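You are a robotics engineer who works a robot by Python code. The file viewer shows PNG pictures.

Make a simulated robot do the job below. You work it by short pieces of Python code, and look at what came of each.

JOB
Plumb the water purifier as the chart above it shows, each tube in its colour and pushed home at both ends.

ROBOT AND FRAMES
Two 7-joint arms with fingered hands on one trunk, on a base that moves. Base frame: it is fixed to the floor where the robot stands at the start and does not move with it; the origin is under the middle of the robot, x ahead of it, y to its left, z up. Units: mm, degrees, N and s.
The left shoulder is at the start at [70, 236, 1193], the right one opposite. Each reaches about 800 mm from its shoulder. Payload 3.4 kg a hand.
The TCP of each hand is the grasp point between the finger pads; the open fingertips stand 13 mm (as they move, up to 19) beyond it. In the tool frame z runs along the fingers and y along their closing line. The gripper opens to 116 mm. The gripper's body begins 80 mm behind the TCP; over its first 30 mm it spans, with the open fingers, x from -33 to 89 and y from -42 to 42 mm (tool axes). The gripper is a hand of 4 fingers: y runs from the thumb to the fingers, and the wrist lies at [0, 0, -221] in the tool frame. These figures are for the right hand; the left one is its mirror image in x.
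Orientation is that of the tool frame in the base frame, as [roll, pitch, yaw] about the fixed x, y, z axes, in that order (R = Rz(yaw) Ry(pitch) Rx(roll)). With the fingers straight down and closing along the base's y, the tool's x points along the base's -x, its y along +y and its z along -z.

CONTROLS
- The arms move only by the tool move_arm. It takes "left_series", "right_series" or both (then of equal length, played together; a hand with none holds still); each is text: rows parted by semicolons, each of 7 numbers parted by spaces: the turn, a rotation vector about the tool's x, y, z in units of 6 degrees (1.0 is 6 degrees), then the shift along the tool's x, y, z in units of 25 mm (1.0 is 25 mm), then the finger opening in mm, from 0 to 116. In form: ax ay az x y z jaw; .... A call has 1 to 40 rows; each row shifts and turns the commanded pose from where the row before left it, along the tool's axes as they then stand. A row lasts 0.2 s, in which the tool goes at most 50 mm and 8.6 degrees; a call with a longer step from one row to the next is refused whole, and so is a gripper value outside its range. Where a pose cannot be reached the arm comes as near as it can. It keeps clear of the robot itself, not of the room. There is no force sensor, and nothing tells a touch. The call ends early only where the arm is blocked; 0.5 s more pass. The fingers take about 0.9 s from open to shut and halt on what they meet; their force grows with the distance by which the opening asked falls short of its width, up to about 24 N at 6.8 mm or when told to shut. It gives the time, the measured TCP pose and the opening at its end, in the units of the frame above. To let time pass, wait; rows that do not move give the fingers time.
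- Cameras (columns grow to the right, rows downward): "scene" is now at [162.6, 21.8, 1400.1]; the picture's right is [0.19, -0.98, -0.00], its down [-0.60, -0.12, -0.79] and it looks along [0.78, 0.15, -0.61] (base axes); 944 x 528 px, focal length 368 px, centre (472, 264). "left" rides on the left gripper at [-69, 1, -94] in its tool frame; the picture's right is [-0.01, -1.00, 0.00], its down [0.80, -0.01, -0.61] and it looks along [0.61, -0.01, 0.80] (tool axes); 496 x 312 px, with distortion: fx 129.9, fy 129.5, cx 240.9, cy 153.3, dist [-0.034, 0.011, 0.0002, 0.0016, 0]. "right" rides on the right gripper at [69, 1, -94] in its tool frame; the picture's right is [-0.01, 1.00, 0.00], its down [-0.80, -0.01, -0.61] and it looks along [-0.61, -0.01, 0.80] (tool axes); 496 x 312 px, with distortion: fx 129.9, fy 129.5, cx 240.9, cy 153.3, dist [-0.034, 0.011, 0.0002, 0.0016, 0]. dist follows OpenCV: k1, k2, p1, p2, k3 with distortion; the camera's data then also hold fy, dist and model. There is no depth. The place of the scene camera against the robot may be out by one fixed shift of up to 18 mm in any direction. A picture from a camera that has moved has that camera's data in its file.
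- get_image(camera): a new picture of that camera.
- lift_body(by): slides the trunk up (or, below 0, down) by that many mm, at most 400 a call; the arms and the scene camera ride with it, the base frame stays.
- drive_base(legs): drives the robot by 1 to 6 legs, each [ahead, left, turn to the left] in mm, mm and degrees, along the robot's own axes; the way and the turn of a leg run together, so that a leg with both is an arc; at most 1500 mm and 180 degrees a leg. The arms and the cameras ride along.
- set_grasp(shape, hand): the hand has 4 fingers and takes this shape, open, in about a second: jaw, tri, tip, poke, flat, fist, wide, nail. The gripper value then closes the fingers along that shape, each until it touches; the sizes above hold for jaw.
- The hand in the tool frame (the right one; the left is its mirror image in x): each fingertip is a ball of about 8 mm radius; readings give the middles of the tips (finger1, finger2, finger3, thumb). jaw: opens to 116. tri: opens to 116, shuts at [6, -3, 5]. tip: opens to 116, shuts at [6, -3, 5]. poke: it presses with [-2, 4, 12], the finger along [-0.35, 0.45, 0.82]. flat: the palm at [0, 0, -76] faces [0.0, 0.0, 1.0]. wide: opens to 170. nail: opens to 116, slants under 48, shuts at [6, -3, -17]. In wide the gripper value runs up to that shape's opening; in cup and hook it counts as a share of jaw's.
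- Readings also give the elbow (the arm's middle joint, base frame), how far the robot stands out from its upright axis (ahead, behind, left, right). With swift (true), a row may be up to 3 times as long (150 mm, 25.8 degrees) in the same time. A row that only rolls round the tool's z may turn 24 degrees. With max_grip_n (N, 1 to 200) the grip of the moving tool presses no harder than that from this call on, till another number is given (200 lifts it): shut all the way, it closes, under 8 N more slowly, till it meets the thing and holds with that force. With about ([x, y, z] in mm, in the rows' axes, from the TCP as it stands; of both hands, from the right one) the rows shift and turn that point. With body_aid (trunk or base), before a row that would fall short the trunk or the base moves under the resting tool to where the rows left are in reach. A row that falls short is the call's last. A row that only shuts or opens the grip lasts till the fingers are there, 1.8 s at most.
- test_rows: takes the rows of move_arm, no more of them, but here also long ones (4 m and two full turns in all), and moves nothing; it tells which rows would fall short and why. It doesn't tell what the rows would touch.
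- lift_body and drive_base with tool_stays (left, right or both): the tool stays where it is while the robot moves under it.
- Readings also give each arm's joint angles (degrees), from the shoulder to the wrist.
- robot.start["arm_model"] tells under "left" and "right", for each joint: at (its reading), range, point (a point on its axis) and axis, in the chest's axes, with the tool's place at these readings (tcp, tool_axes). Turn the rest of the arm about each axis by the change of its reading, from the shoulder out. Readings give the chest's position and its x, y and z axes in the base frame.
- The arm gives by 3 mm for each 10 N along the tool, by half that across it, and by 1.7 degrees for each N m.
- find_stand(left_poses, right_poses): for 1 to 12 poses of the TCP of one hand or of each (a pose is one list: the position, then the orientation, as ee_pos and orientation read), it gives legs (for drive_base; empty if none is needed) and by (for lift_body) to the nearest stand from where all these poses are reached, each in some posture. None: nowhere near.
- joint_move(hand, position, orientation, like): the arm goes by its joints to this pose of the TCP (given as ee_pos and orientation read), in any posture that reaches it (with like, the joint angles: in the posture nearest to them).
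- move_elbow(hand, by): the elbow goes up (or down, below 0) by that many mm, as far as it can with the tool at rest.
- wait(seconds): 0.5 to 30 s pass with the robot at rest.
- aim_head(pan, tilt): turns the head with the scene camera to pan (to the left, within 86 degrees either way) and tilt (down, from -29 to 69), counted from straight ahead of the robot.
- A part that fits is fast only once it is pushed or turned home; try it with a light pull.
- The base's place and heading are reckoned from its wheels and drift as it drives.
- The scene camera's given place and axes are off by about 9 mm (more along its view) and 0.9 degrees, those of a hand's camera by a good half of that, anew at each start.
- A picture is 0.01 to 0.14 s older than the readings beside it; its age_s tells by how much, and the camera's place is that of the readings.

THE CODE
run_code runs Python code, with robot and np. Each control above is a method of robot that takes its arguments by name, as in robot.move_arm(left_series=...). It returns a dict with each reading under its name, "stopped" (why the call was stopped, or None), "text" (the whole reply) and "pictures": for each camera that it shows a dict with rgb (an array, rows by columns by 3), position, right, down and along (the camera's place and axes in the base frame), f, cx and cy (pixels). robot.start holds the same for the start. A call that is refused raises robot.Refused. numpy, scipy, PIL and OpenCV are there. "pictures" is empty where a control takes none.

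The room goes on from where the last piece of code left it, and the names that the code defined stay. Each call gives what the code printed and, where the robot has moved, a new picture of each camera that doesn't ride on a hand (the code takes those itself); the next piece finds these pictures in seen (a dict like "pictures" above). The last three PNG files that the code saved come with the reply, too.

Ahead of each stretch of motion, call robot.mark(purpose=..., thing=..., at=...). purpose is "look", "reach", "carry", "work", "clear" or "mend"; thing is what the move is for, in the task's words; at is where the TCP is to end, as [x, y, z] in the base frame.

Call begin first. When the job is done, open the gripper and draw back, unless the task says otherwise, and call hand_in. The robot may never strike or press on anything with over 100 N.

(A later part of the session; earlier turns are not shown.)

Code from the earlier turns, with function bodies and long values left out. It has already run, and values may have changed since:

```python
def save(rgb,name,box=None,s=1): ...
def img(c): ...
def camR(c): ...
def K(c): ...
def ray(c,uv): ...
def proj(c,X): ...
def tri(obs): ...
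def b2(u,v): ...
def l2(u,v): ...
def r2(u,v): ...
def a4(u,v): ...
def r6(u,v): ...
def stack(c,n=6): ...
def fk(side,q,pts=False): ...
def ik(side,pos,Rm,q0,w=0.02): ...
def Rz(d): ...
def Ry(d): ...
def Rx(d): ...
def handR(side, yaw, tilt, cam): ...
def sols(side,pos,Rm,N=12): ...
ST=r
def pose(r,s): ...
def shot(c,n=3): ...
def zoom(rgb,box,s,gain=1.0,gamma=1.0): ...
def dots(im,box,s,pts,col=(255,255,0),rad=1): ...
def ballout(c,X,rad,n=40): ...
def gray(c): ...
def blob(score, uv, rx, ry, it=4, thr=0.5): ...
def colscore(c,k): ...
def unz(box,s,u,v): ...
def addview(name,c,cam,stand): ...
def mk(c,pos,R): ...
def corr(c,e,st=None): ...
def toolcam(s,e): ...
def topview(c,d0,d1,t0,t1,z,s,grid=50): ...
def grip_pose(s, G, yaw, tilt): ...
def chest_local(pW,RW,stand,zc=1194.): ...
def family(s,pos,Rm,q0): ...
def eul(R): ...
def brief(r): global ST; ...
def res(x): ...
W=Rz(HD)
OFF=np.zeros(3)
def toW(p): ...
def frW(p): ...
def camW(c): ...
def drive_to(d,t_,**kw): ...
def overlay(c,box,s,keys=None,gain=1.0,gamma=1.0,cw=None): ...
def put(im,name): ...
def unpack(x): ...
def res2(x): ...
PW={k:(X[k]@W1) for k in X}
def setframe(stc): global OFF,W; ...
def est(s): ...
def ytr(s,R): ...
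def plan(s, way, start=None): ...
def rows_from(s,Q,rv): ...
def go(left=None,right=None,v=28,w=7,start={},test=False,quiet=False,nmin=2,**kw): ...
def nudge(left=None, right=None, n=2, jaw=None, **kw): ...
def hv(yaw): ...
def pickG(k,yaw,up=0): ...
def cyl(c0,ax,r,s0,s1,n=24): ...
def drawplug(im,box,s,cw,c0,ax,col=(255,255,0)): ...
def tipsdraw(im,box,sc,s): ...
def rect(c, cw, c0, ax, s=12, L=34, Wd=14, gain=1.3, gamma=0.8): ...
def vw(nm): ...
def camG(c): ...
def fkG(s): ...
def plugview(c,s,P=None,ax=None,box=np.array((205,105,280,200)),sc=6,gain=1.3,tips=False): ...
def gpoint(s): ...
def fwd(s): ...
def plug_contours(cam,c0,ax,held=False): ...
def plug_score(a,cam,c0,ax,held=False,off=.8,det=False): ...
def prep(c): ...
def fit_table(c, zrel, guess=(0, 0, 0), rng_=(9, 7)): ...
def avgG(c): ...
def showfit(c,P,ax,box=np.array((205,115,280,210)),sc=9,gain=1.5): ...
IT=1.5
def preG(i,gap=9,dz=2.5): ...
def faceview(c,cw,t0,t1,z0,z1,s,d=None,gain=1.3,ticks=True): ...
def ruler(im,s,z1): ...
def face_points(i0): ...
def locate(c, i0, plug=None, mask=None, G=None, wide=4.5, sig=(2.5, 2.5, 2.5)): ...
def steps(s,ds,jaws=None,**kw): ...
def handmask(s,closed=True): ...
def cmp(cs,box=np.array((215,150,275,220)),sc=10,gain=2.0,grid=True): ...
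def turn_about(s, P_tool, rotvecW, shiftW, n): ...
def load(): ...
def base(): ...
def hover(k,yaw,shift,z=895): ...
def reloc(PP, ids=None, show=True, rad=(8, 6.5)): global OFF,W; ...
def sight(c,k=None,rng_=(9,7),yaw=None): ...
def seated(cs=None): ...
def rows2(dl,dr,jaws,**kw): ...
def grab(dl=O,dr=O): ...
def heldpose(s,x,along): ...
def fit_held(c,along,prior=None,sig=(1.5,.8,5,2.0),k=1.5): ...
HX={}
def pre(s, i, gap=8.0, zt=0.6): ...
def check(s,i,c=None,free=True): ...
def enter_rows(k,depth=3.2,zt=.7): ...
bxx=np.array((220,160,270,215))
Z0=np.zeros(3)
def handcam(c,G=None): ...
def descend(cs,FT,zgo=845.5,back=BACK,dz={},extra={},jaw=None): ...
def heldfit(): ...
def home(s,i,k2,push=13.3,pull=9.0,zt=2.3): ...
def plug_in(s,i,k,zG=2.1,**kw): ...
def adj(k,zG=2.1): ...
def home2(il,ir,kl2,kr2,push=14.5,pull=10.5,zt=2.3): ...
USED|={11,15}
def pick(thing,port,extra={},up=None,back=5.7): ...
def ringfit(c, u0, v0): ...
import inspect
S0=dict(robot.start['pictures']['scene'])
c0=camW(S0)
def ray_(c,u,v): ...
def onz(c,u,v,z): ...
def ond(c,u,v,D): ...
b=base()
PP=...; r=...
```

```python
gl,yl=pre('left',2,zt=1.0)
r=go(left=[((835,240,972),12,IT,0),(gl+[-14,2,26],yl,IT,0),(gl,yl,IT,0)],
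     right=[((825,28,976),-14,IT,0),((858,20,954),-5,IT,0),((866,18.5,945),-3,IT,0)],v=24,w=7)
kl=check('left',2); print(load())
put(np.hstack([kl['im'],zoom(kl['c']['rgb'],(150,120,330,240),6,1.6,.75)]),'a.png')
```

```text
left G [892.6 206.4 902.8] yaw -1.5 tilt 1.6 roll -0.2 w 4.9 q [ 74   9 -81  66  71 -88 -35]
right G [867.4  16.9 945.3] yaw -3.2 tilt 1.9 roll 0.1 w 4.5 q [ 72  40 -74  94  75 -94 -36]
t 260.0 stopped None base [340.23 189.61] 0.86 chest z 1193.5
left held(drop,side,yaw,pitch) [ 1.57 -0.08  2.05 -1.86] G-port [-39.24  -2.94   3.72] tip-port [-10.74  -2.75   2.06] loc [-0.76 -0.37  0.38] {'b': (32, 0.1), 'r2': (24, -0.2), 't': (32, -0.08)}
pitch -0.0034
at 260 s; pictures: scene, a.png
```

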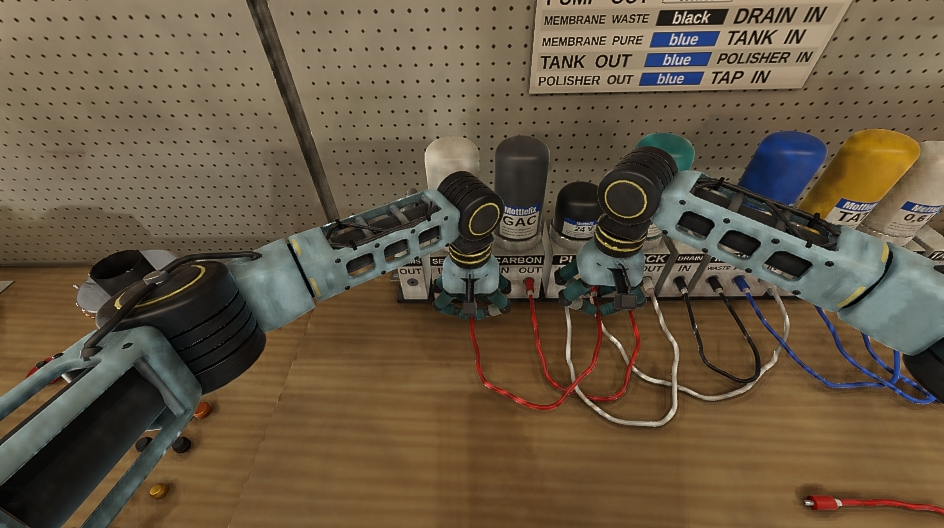

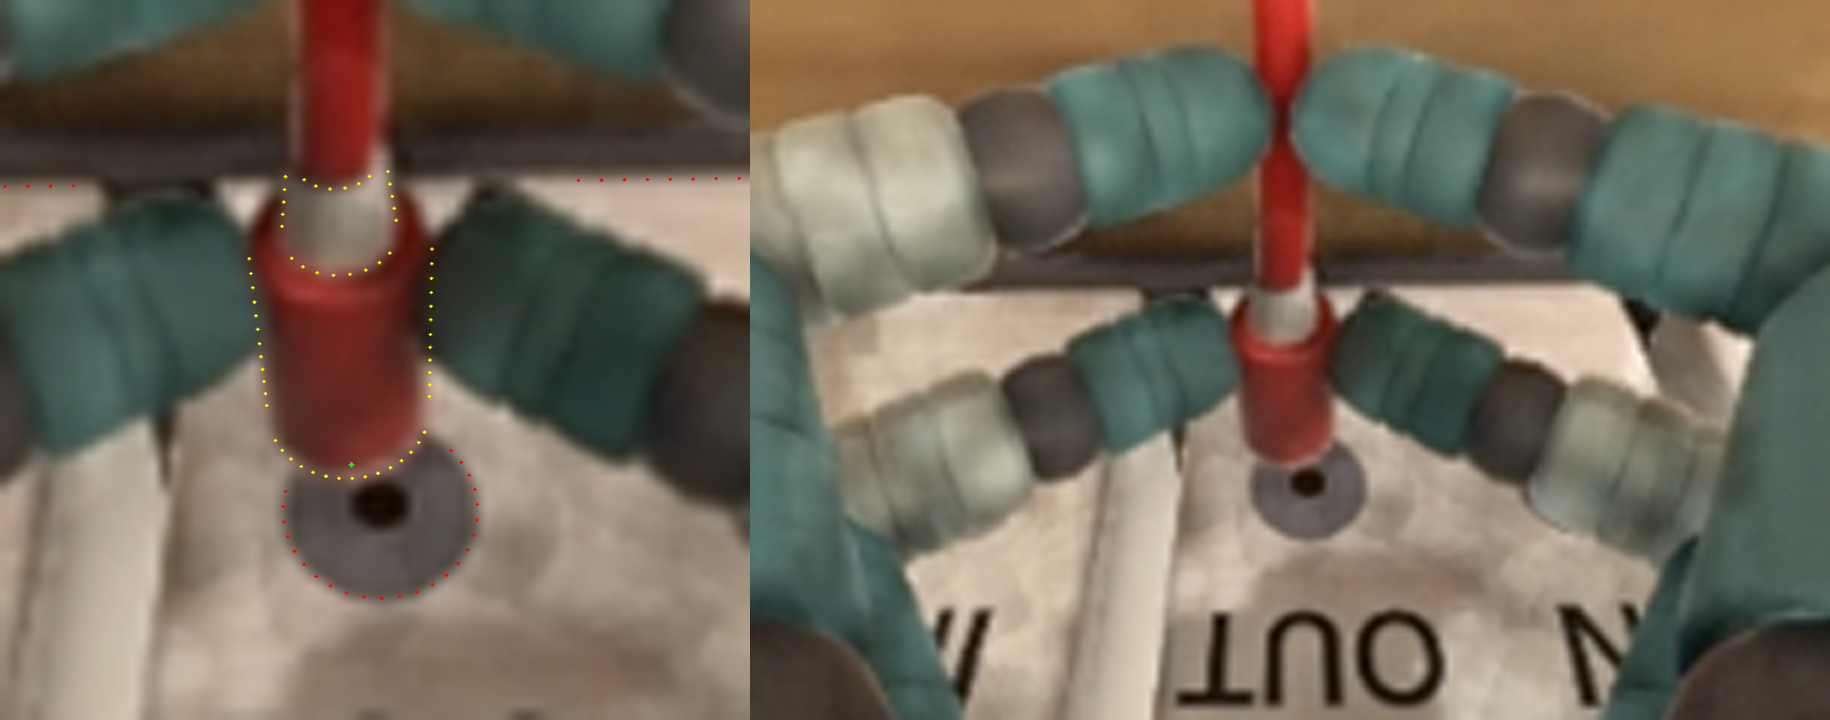

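```python
robot.mark(purpose="work",thing="red tube into SEDIMENT OUT",at=frW(PW[2]-[37,0,14]).tolist())
ks=plug_in('left',2,kl,zG=2.5,pull=9.5)
```

```text
left G [908.  209.3 902.6] yaw -1.6 tilt 1.6 roll -0.2 w 4.9 q [ 74   7 -81  61  71 -88 -39]
right G [865.6  17.7 946.2] yaw -3.2 tilt 1.9 roll 0.1 w 4.5 q [ 72  40 -74  94  75 -94 -36]
t 261.3 stopped None base [340.14 189.64] 0.86 chest z 1193.7
left held(drop,side,yaw,pitch) [ 1.89 -0.04  2.62 -1.96] G-port [-25.95   0.57   2.91] tip-port [2.55 1.12 0.87] loc [-1.85  0.26  0.21] {'b': (24, 0.09), 'r2': (15, -0.18), 't': (28, -0.01)}
pitch -0.0020
left G [915.2 209.  900.6] yaw -1.6 tilt 1.9 roll -0.2 w 4.0 q [ 74   5 -81  56  71 -87 -42]
right G [866.   16.2 946.5] yaw -3.2 tilt 2.0 roll 0.1 w 4.5 q [ 72  40 -74  94  75 -94 -36]
t 262.7 stopped None base [340.01 189.58] 0.86 chest z 1193.7
left held(drop,side,yaw,pitch) [ 0.95 -0.08  1.13 -1.37] G-port [-16.3    0.7    2.67] tip-port [12.18  0.29  1.98] loc [-0.1  -0.08  0.47] {'b': (18, -0.0), 'r2': (1, 0.04), 'r3': (4, -0.07), 't': (28, 0.02)}
pitch 0.0005
hand past flush by 2.7
left G [913.9 208.4 901.8] yaw -1.4 tilt 1.8 roll -0.4 w 4.4 q [ 74   6 -80  59  71 -87 -40]
right G [868.   17.9 945.2] yaw -3.2 tilt 1.9 roll 0.1 w 4.5 q [ 72  40 -74  94  75 -94 -36]
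t 263.7 stopped None base [340.45 189.64] 0.86 chest z 1194.6
left held(drop,side,yaw,pitch) [ 2.86  0.07  2.66 -1.51] G-port [-18.19  -1.83   2.53] tip-port [10.35 -1.08 -0.18] loc [-0.25 -1.56  0.51] {'b': (18, 0.01), 'r2': (1, -0.04), 't': (27, -0.02)}
pitch -0.0037
at 264 s; pictures: scene, a.png
```

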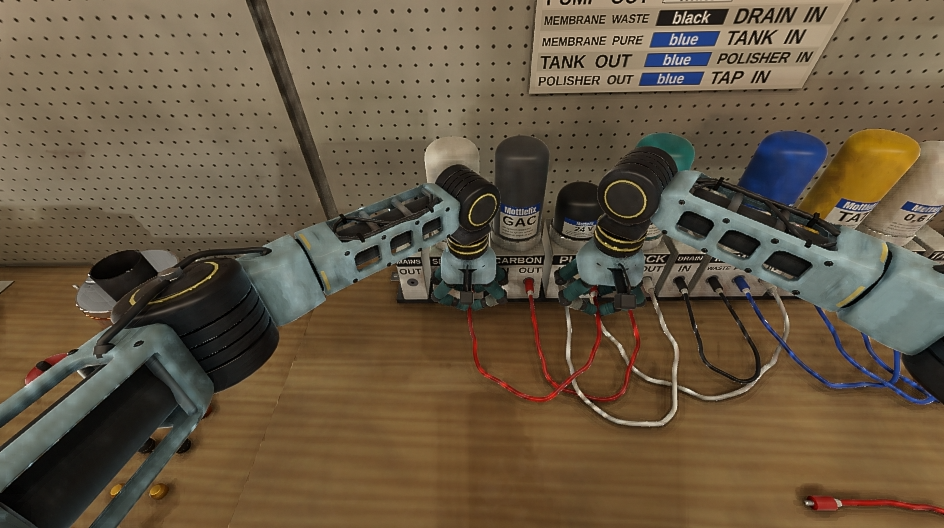

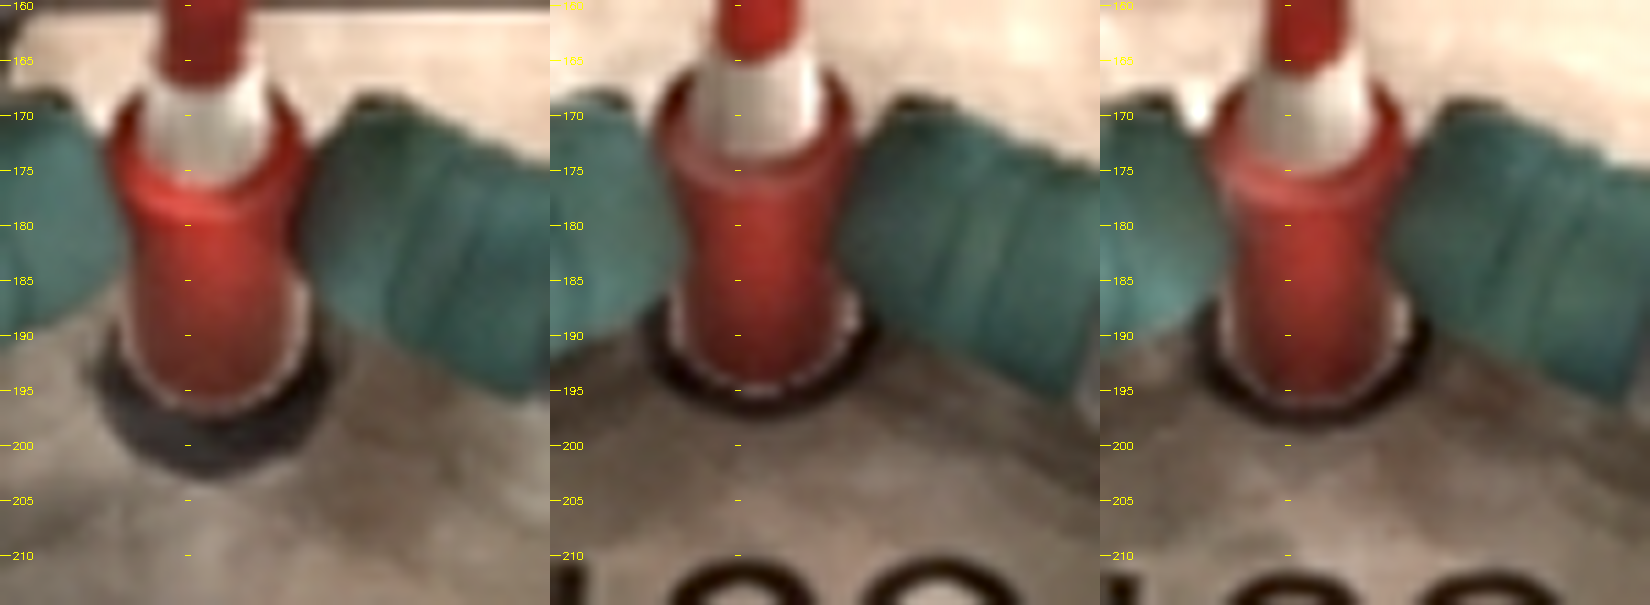

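```python
r=steps('left',[(-2.5,0,0)]); k=check('left',2); print(load())
rw=[ringfit(c,239,v).mean().round(2) for c,v in ((ks[1]['c'],189),(k['c'],191))]; print(rw)
put(cmp([ks[1]['c'],k['c']],box=bxx,sc=11,gain=2.2),'b.png')
if rw[1]<3.0:
    USED.add(2)
    robot.mark(purpose="clear",thing="red tube",at=frW([890,212,930]).tolist())
    r=steps('left',[(2.5,0,.5)],[20])
    GL,GR=est('left')[0],est('right')[0]
    robot.mark(purpose="carry",thing="red tube into CARBON IN",at=frW(PW[3]-[56,0,14]).tolist())
    NS=np.array([274,-450,0]); hl=hover('rBL',90,NS-base(),z=900); gr,yr=pre('right',3,zt=1.5); print(hl,gr)
    r=go(left=[(GL+[-2,0,28],0,IT,22),((865,262,958),10,0,22),((785,360,955),48,0,22),((705,405,930),80,0,21),(hl,90,0,21)],
         right=[(GR,-3,IT,0),(GR+[0,22,0],-2,IT,0),((871,128,942),0,IT,0),((884,149,917),yr,IT,0),(gr,yr,IT,0)],v=34,w=7.5)
    kr=check('right',3); print(load())
    put(np.hstack([kr['im'],zoom(kr['c']['rgb'],(150,120,330,240),6,1.6,.75)]),'a.png')
```

```text
left G [910.9 209.5 901.6] yaw -1.4 tilt 1.6 roll -0.2 w 4.4 q [ 74   7 -80  60  71 -88 -39]
right G [868.   17.7 945.2] yaw -3.2 tilt 1.9 roll 0.1 w 4.5 q [ 72  40 -74  94  75 -94 -35]
t 264.5 stopped None base [340.33 189.57] 0.86 chest z 1194.1
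left held(drop,side,yaw,pitch) [ 1.88 -0.06  2.18 -1.7 ] G-port [-20.04   1.15   2.22] tip-port [8.46 1.44 0.31] loc [0.13 0.42 0.19] {'b': (22, 0.1), 'r2': (6, -0.06), 't': (28, -0.0)}
pitch -0.0047
[np.float64(2.64), np.float64(2.67)]
left G [910.5 209.1 901.6] yaw -1.5 tilt 1.6 roll -0.2 w 20.1 q [ 74   6 -80  59  71 -88 -40]
right G [865.6  18.1 945. ] yaw -3.2 tilt 1.9 roll 0.1 w 4.5 q [ 72  40 -74  94  75 -94 -35]
t 265.4 stopped None base [340.01 189.58] 0.86 chest z 1194.4
[672.2  413.94 900.  ] [894.02 151.89 901.95]
left G [674.2 413.5 897.2] yaw 89.7 tilt -0.3 roll 0.0 w 22.1 q [ 51  65 -70 134  68 -90  66]
right G [893.8 151.9 901.5] yaw 2.2 tilt 1.2 roll -0.2 w 4.5 q [ 72  14 -79  69  70 -89 -38]
t 270.1 stopped None base [340.14 189.64] 0.86 chest z 1195.8
right held(drop,side,yaw,pitch) [ 1.05  0.08 -3.15 -1.74] G-port [-36.89  -0.56   2.46] tip-port [-8.77 -1.05  0.86] loc [-0.25 -0.63 -0.49] {'b': (18, 0.18), 'r0': (36, 0.1), 'r3': (23, -0.1), 't': (50, -0.1)}
pitch -0.0028
at 270 s; pictures: scene, b.png, a.png
```

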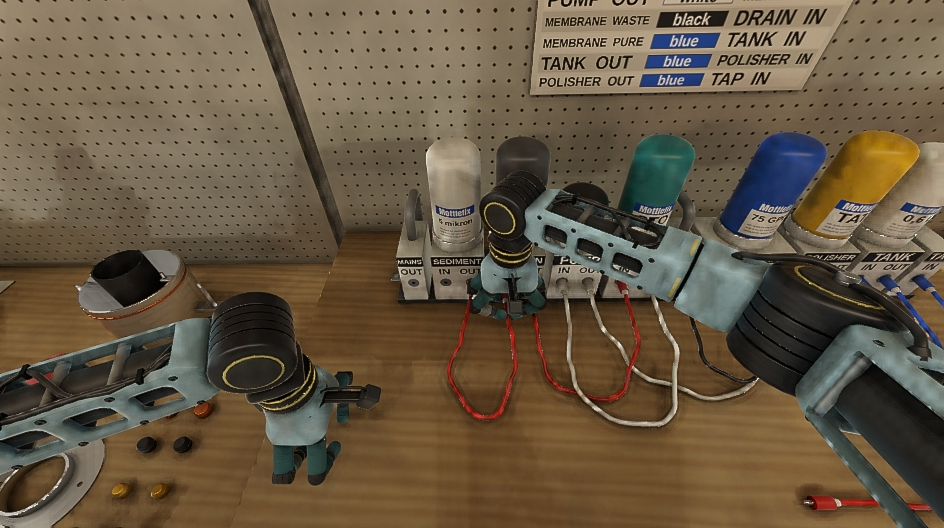

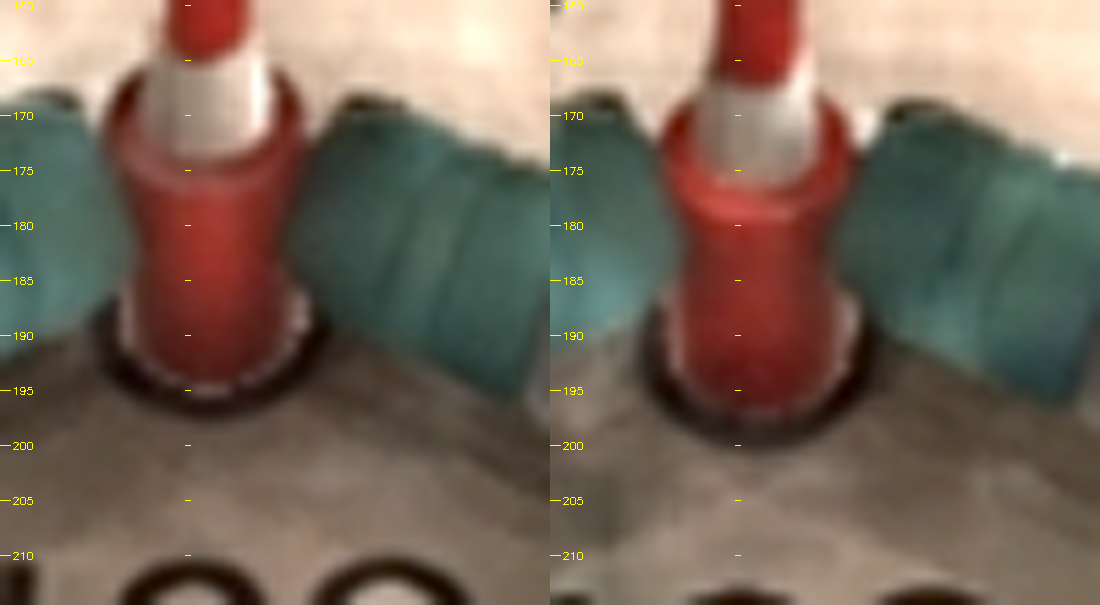

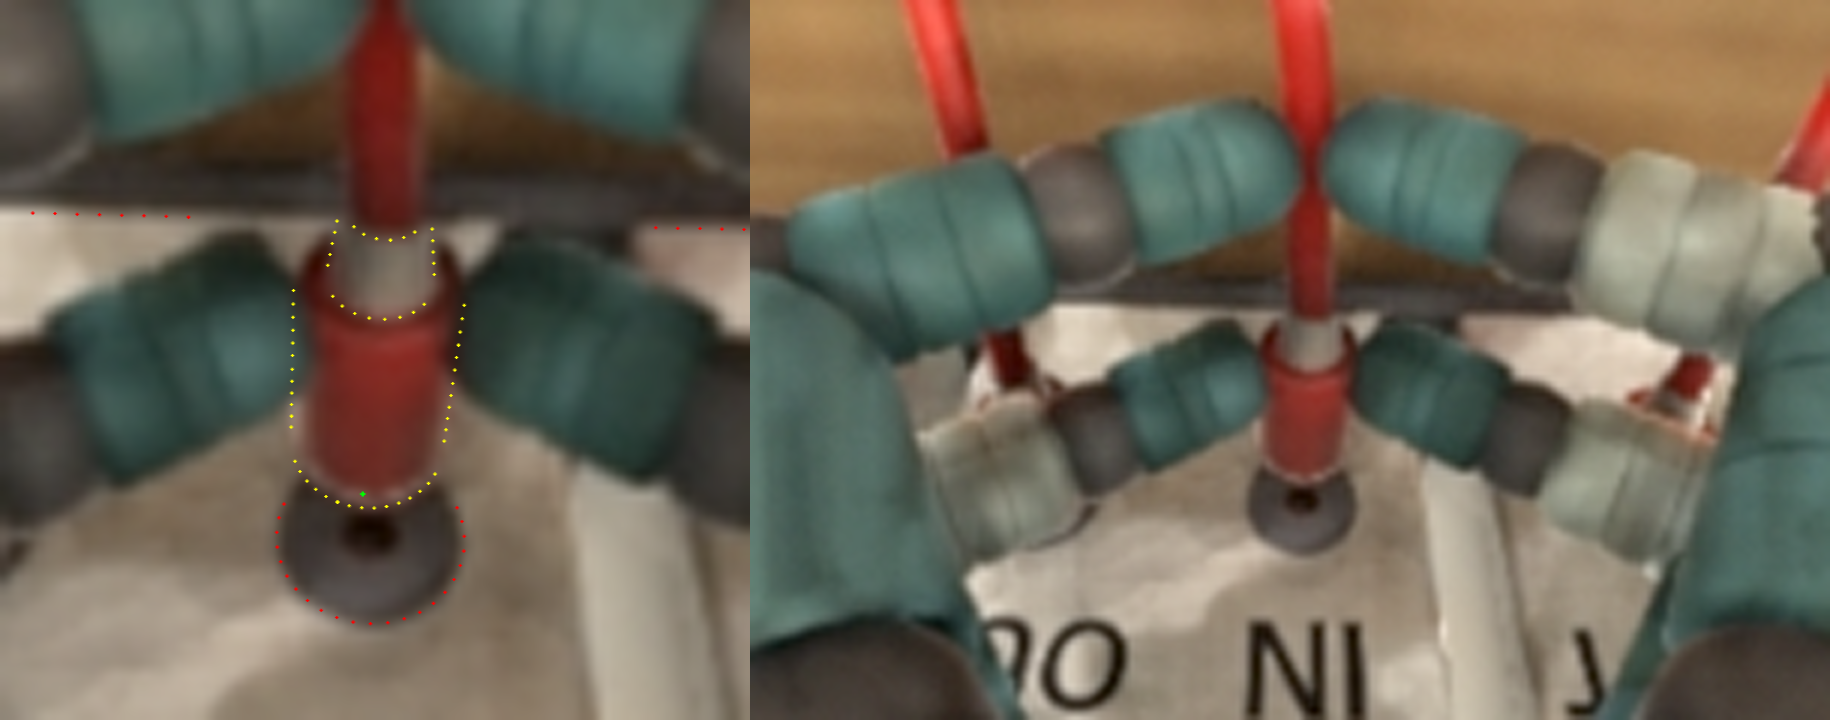

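```python
robot.mark(purpose="work",thing="red tube into CARBON IN",at=frW(PW[3]-[37,0,14]).tolist())
kr['e'][1]=-.4
ks=plug_in('right',3,kr,zG=2.5,pull=11.3)
```

```text
left G [672.4 414.2 897. ] yaw 89.7 tilt -0.3 roll 0.1 w 22.1 q [ 51  65 -70 134  68 -90  66]
right G [903.8 152.4 901.5] yaw 2.3 tilt 1.1 roll -0.1 w 4.5 q [ 73  12 -79  65  70 -89 -40]
t 271.3 stopped None base [340.14 189.64] 0.86 chest z 1196.1
right held(drop,side,yaw,pitch) [ 1.17  0.2  -2.78 -1.72] G-port [-27.29  -0.27   3.19] tip-port [ 0.82 -0.41  1.38] loc [ 0.18 -0.67 -0.58] {'b': (11, 0.29), 'r0': (36, 0.1), 'r3': (16, -0.26), 't': (54, -0.1)}
pitch -0.0019
left G [671.5 413.2 898.5] yaw 89.7 tilt -0.3 roll 0.1 w 22.1 q [ 51  64 -70 134  68 -90  66]
right G [914.3 152.  901.8] yaw 2.1 tilt 1.3 roll -0.1 w 4.4 q [ 73   9 -79  60  70 -88 -43]
t 272.8 stopped None base [340.14 189.64] 0.86 chest z 1195.1
right held(drop,side,yaw,pitch) [ 2.81  0.17 -2.93 -2.23] G-port [-17.07  -1.6    2.9 ] tip-port [11.1  -1.77 -0.38] loc [-0.67 -1.95  0.19] {'b': (15, 0.06), 'r0': (36, -0.03), 't': (60, -0.0)}
pitch 0.0000
hand past flush by 1.5
left G [674.4 413.2 897.6] yaw 89.7 tilt -0.3 roll 0.0 w 22.1 q [ 51  65 -70 134  68 -90  66]
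right G [911.1 152.5 900.9] yaw 2.0 tilt 1.1 roll -0.1 w 4.4 q [ 73  11 -78  63  70 -89 -41]
t 273.9 stopped None base [340.45 189.64] 0.86 chest z 1194.7
right held(drop,side,yaw,pitch) [ 1.26 -0.   -2.27 -0.99] G-port [-19.41  -0.96   2.18] tip-port [ 8.74 -0.99  0.96] loc [ 0.27 -1.7   0.56] {'b': (12, 0.02), 'r0': (36, -0.01), 'r3': (1, 0.89), 't': (59, 0.0)}
pitch -0.0040
at 274 s; pictures: scene, a.png
```

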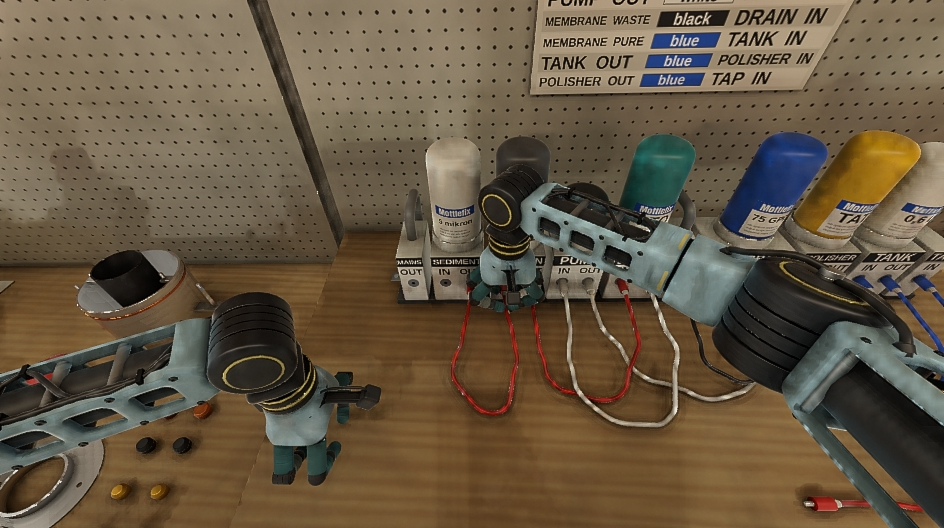

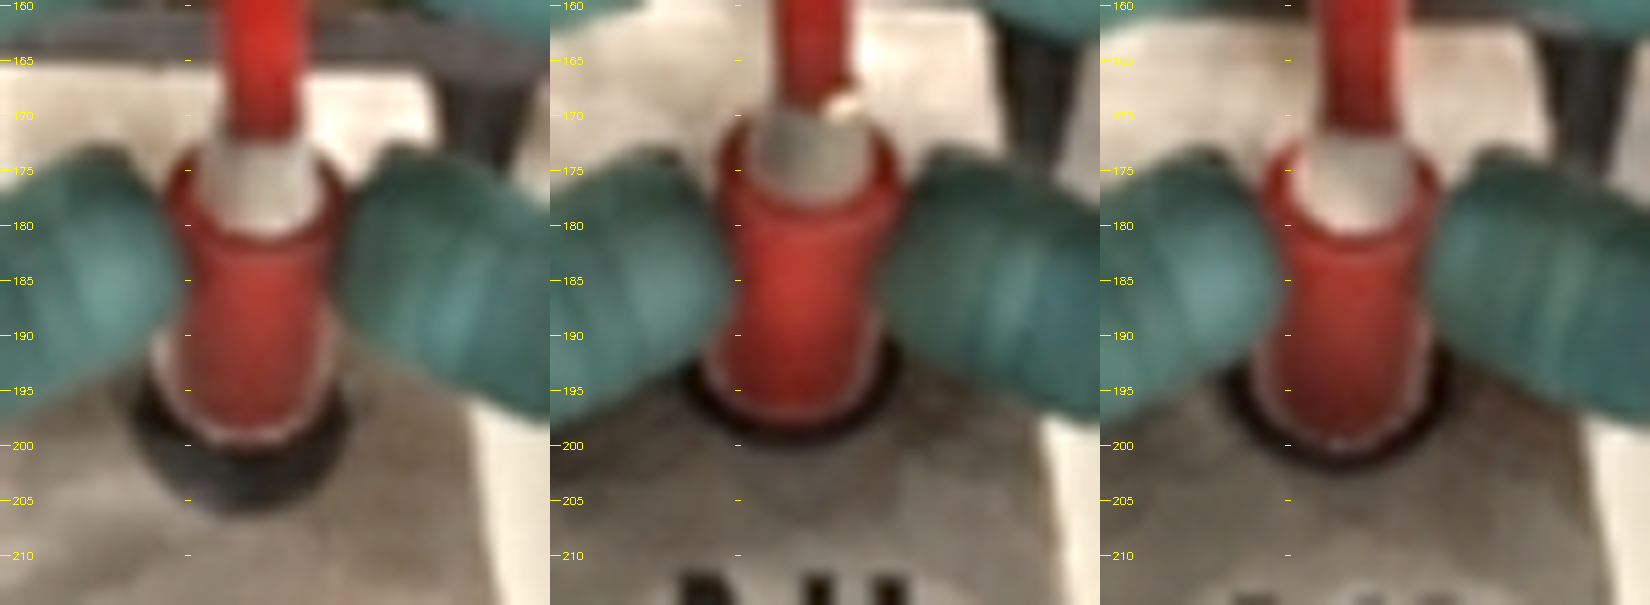

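```python
print([ringfit(k['c'],u,v).mean().round(2) for k,u,v in ((ks[1],242,191.5),(ks[2],242,194))])
USED.add(3)
robot.mark(purpose="clear",thing="red tube",at=frW([890,150,930]).tolist())
r=steps('right',[(2.5,0,.5)],[17.5])
G=est('right')[0]; hr=hover('rBR',-90,NS-base(),z=900); print(hr)
robot.mark(purpose="reach",thing="red tube",at=frW(hover('rBR',-90,Z0,z=900)).tolist())
r=go(right=[(G+[-2,0,30],0,IT,22),((865,G[1]-14,958),-12,0,22),((755,25,948),-62,0,22),(hr,-90,0,21)],v=34,w=7.5)
if r['stopped'] is None:
    r=drive_to(NS[0],NS[1]); brief(r)
    PP=shot('scene')
    try: reloc(PP)
    except Exception as e: print('reloc failed',e)
    put(overlay(PP,(0,200,944,528),2,range(18)),'a.png')
    LL=shot('left'); RR_=shot('right'); put(np.hstack([sight(LL,'rBL',rng_=(14,10)),sight(RR_,'rBR',rng_=(14,10))]),'b.png')
```

```text
[np.float64(2.65), np.float64(2.49)]
left G [672.8 413.5 898.2] yaw 89.7 tilt -0.3 roll 0.0 w 22.1 q [ 51  65 -70 134  68 -90  66]
right G [910.5 152.3 901.2] yaw 2.1 tilt 1.0 roll -0.2 w 16.8 q [ 73  10 -78  63  70 -89 -41]
t 274.6 stopped None base [340.04 189.67] 0.86 chest z 1196.5
[672.29 -32.68 900.  ]
left G [671.9 413.4 898.2] yaw 89.7 tilt -0.3 roll 0.0 w 22.1 q [ 52  64 -70 134  68 -90  66]
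right G [671.3 -35.  901. ] yaw -89.7 tilt -0.1 roll 0.0 w 21.9 q [ 51  66 -69 135  69 -90  66]
t 278.9 stopped None base [340.14 189.64] 0.86 chest z 1195.0
left G [ 608.6 -225.3  897.8] yaw 89.9 tilt -0.3 roll -0.0 w 22.1 q [ 54  65 -72 134  69 -89  66]
right G [ 608.5 -673.8  899.5] yaw -89.4 tilt -0.3 roll -0.0 w 21.9 q [ 51  66 -69 135  69 -90  66]
t 282.8 stopped None base [ 274.05 -449.15] 1.06 chest z 1194.4
reloc failed operands could not be broadcast together with shapes (1,0) (3,) 
left G [ 606.99 -226.42  897.6 ] expected [6.77 0.81] fit [18.78  0.88  1.02] score 150
right G [ 607.6  -674.14  900.95] expected [ 4.19 -1.39] fit [-10.87   0.3   -0.44] score 124
at 283 s; pictures: scene, a.png, b.png
```

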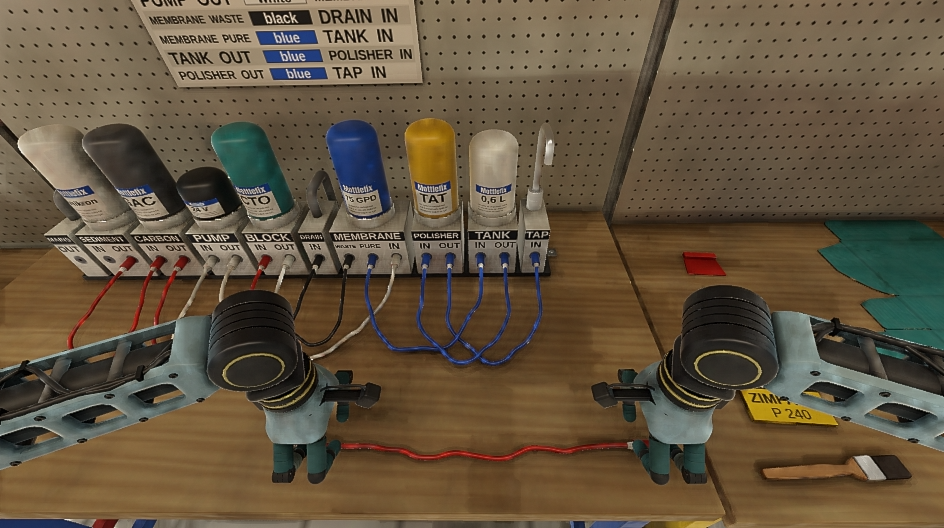

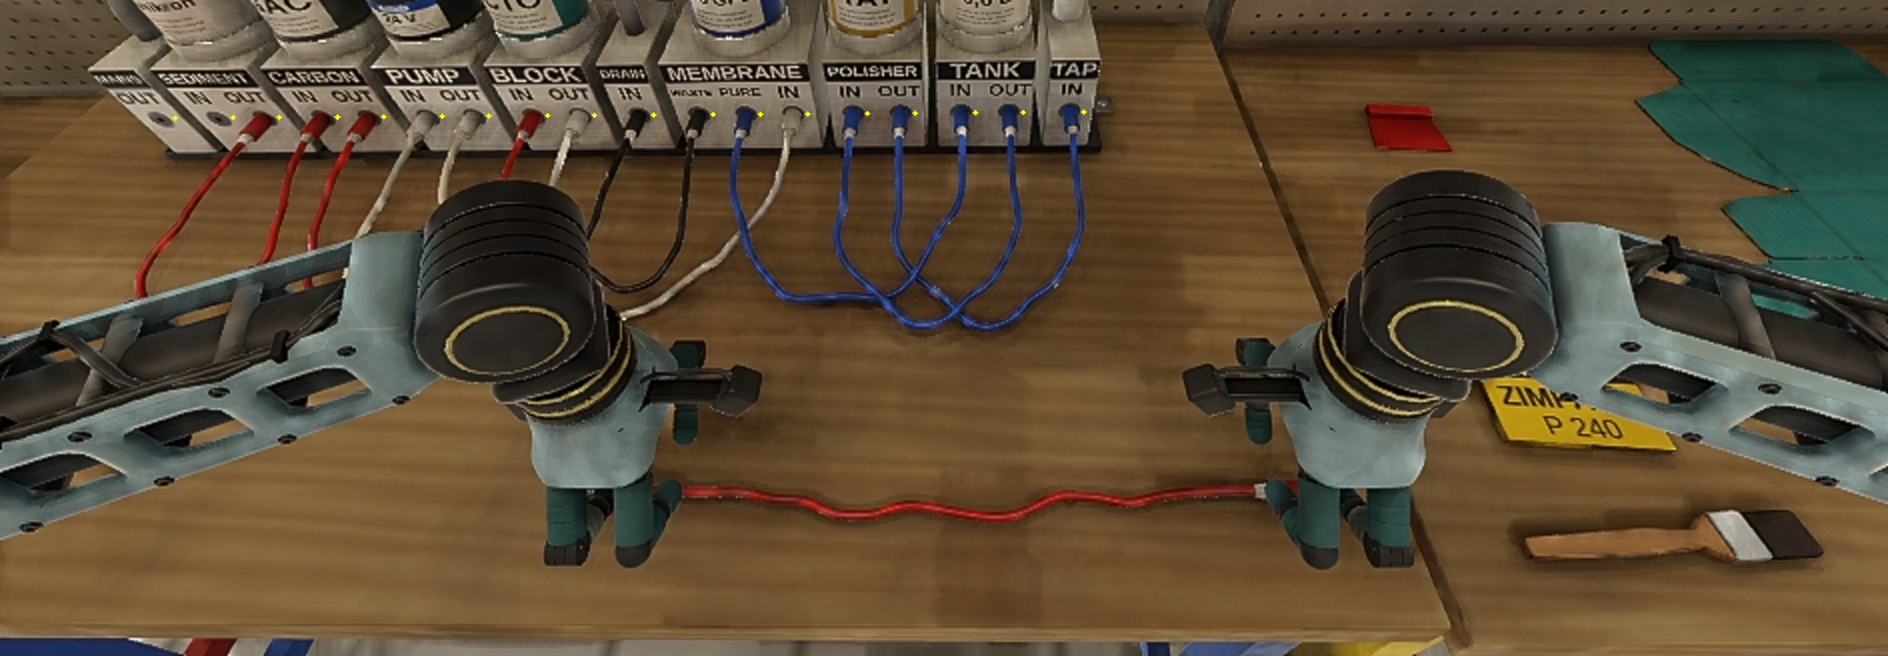

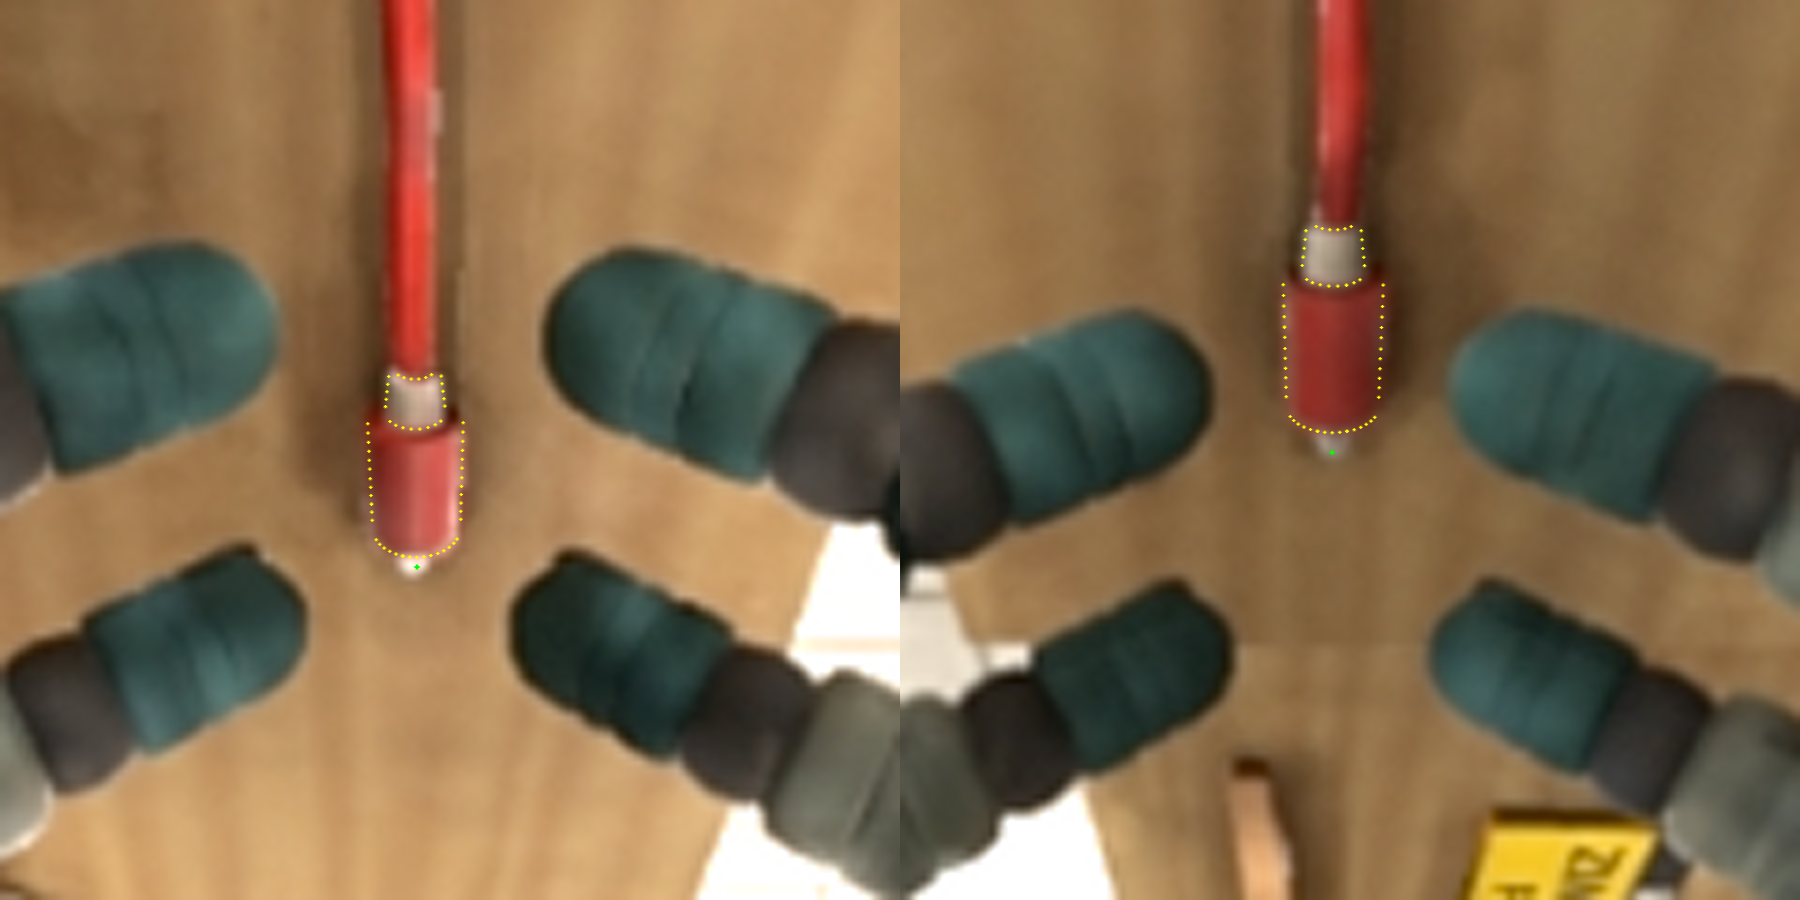

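```python
OFF=OFF+np.array([0,-13.3,0]); print(base())
ok=pick('red tube',0); print(ok)
```

```text
[ 274.05 -462.45    0.  ]
left G [ 607.  -228.3  848.1] yaw 90.8 tilt 0.2 roll 0.1 w 22.5 q [ 48  65 -75 129  62 -82  64]
right G [ 608.1 -671.6  847.3] yaw -90.0 tilt -0.3 roll 0.0 w 22.5 q [ 46  60 -74 129  60 -86  68]
t 284.7 stopped None base [ 274.09 -462.36] 1.06 chest z 1194.6
left G [ 606.63 -228.14  848.05] fit [7.55 0.22 0.94] score 128 tips z [-18.0, -17.8, -18.1, -18.1]
right G [ 608.28 -671.58  847.92] fit [ 5.75  0.28 -0.52] score 106 tips z [-18.0, -17.9, -17.9, -17.9]
left G [ 607.7 -228.1  847. ] yaw 90.7 tilt 0.3 roll 0.1 w 7.2 q [ 48  65 -75 129  62 -83  64]
right G [ 608.3 -670.6  846.2] yaw -89.9 tilt 0.1 roll 0.2 w 6.9 q [ 47  60 -74 129  59 -86  68]
t 285.6 stopped None base [ 274.05 -462.45] 1.06 chest z 1194.4
left gripped [8.02 0.24 1.01] tips [[-19.2, 11.1, -18.4], [18.9, 14.2, -18.7], [19.5, -12.7, -18.1], [-18.9, -10.6, -18.0]]
right gripped [ 6.84 -0.25  0.12] tips [[19.1, 10.8, -17.4], [-19.3, 14.0, -18.2], [-19.0, -14.0, -18.6], [19.2, -10.3, -18.6]]
left G [ 606.7 -226.7  869.7] yaw 90.7 tilt 0.2 roll -0.0 w 4.5 q [ 50  66 -73 132  65 -85  64]
right G [ 609.8 -670.4  868.7] yaw -89.8 tilt 0.1 roll 0.0 w 5.2 q [ 48  60 -72 131  62 -89  68]
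t 290.4 stopped None base [ 274.09 -462.36] 1.06 chest z 1194.6
left along 8.0 [ 1.12  0.15  0.96 -1.49] [[-19.4, 9.5, -16.5], [18.9, 14.2, -18.7], [19.5, -12.7, -18.1], [-19.0, -8.1, -17.4]]
right along 6.8 [ 1.65 -0.03  1.55 -1.71] [[18.9, 9.5, -17.6], [-19.5, 12.7, -18.1], [-19.0, -14.0, -18.6], [18.7, -8.9, -17.8]]
True
at 293 s; pictures: scene, a.png, b.png
```

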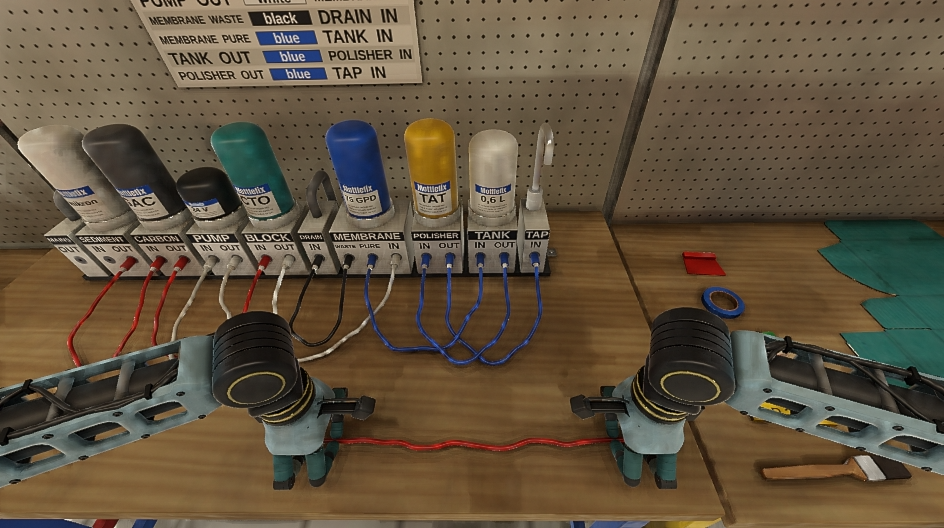

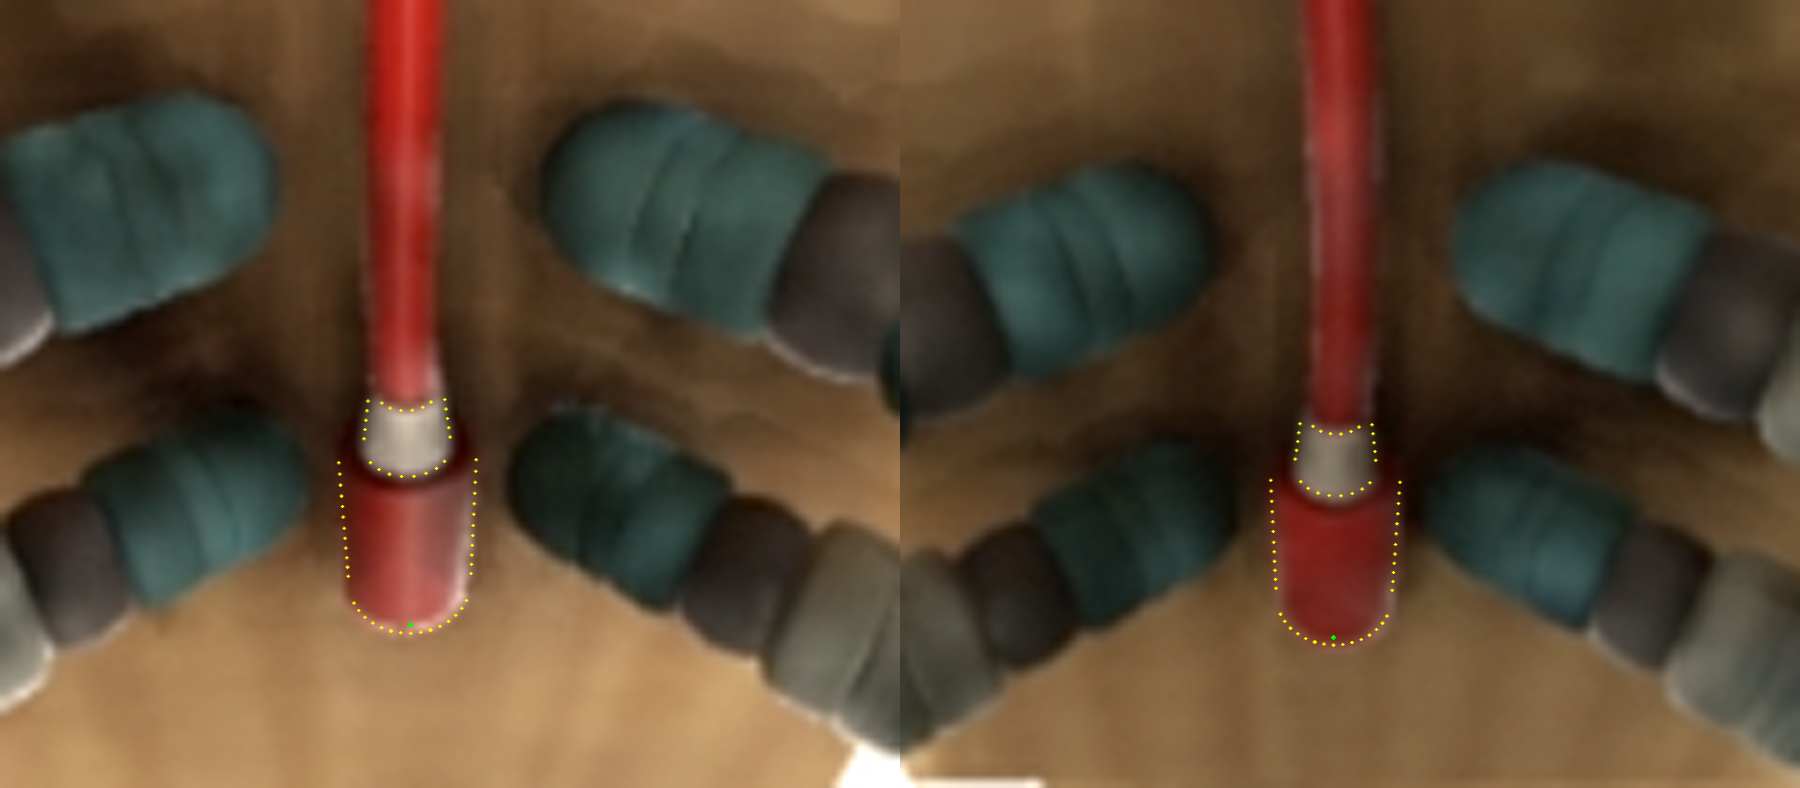

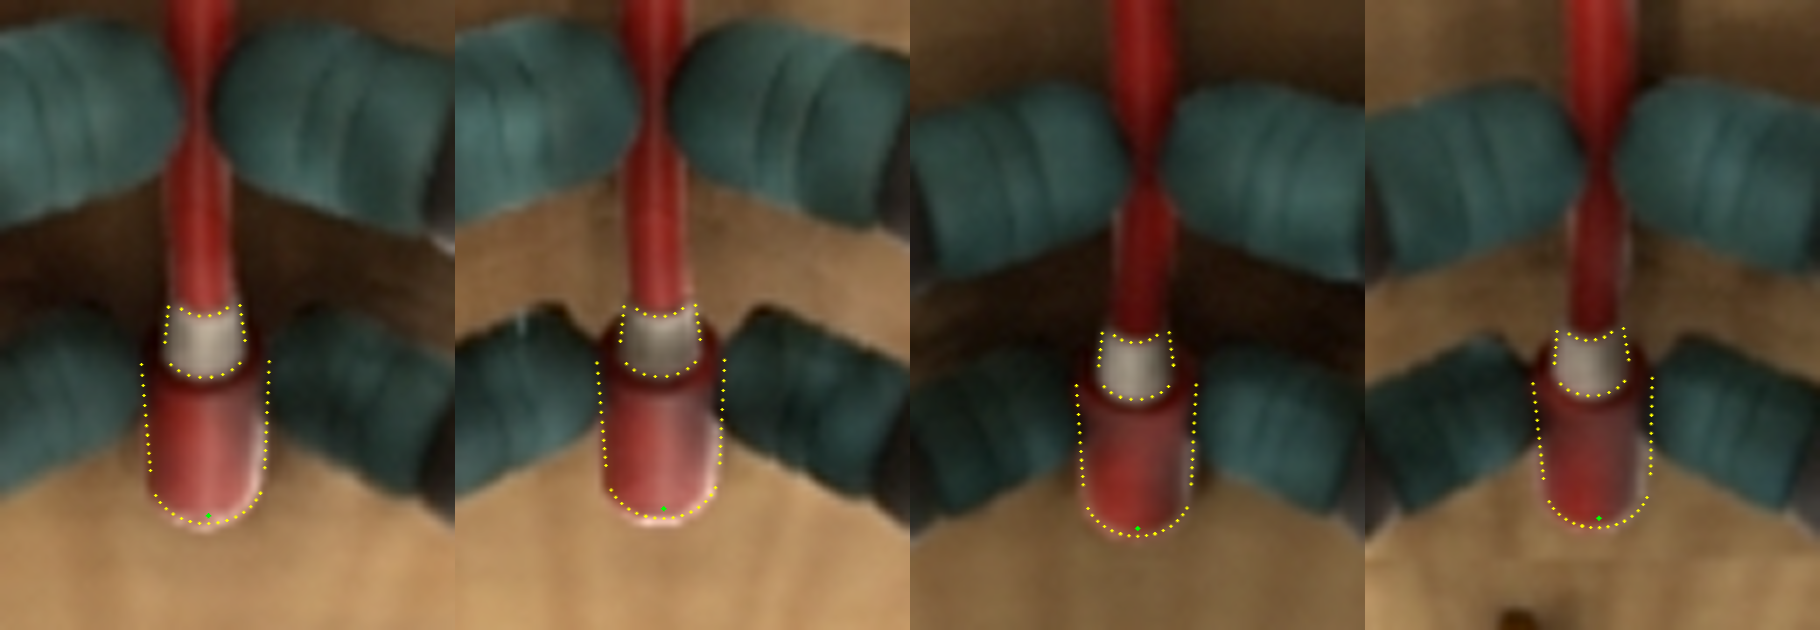

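```python
HX['right'][2]=0.5
def drive_to2(d,t_,yaw):
    x,y,h=ST['robot x, y, heading']; cur=toW([x,y,0]); hh=h-np.degrees(np.arctan2(W[1,0],W[0,0]))
    v=Rz((hh+yaw)/2).T@np.array([d-cur[0],t_-cur[1],0]); print(hh,v)
    return robot.drive_base(legs=[[float(v[0]),float(v[1]),float(yaw-hh)]])
robot.mark(purpose="carry",thing="red tube to MAINS OUT and SEDIMENT IN",at=frW(PW[0]-[56,0,14]).tolist())
b=base()
r=go(left=[((b[0]+362,b[1]+205,945),72,0,0),((b[0]+425,b[1]+140,990),36,1,0)],right=[((b[0]+362,b[1]-190,945),-72,0,0),((b[0]+425,b[1]-140,990),-40,1,0)],v=28,w=7)
if r['stopped'] is None:
    r=drive_to2(334,210,5.5); brief(r)
    PP=shot('scene'); put(overlay(PP,(0,230,944,528),2,range(18)),'b.png')
    try: reloc(PP)
    except Exception as e: print('reloc failed',e)
    put(overlay(PP,(0,230,944,528),2,range(18)),'a.png')
```

```text
left G [ 700.3 -323.9  991.6] yaw 36.5 tilt 1.2 roll 0.2 w 4.5 q [  71   41  -69  116   80 -103   17]
right G [ 696.9 -605.5  990. ] yaw -40.2 tilt 1.1 roll 0.2 w 5.1 q [  73   43  -71  118   81 -102   22]
t 295.7 stopped None base [ 274.09 -462.36] 1.06 chest z 1192.8
0.5176416667056749 [ 95.12 668.28   0.  ]
left G [748.8 366.3 990.2] yaw 41.4 tilt 1.1 roll 0.2 w 4.5 q [  71   41  -69  116   80 -103   17]
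right G [770.3  85.8 988.8] yaw -35.2 tilt 1.1 roll 0.2 w 5.1 q [  73   43  -71  118   81 -102   22]
t 312.4 stopped None base [336.19 189.21] 6.16 chest z 1193.4
reloc [ 0.06 10.15  0.2 ] 2 rms 0.00 base [336.25 199.35]
at 312 s; pictures: scene, b.png, a.png
```

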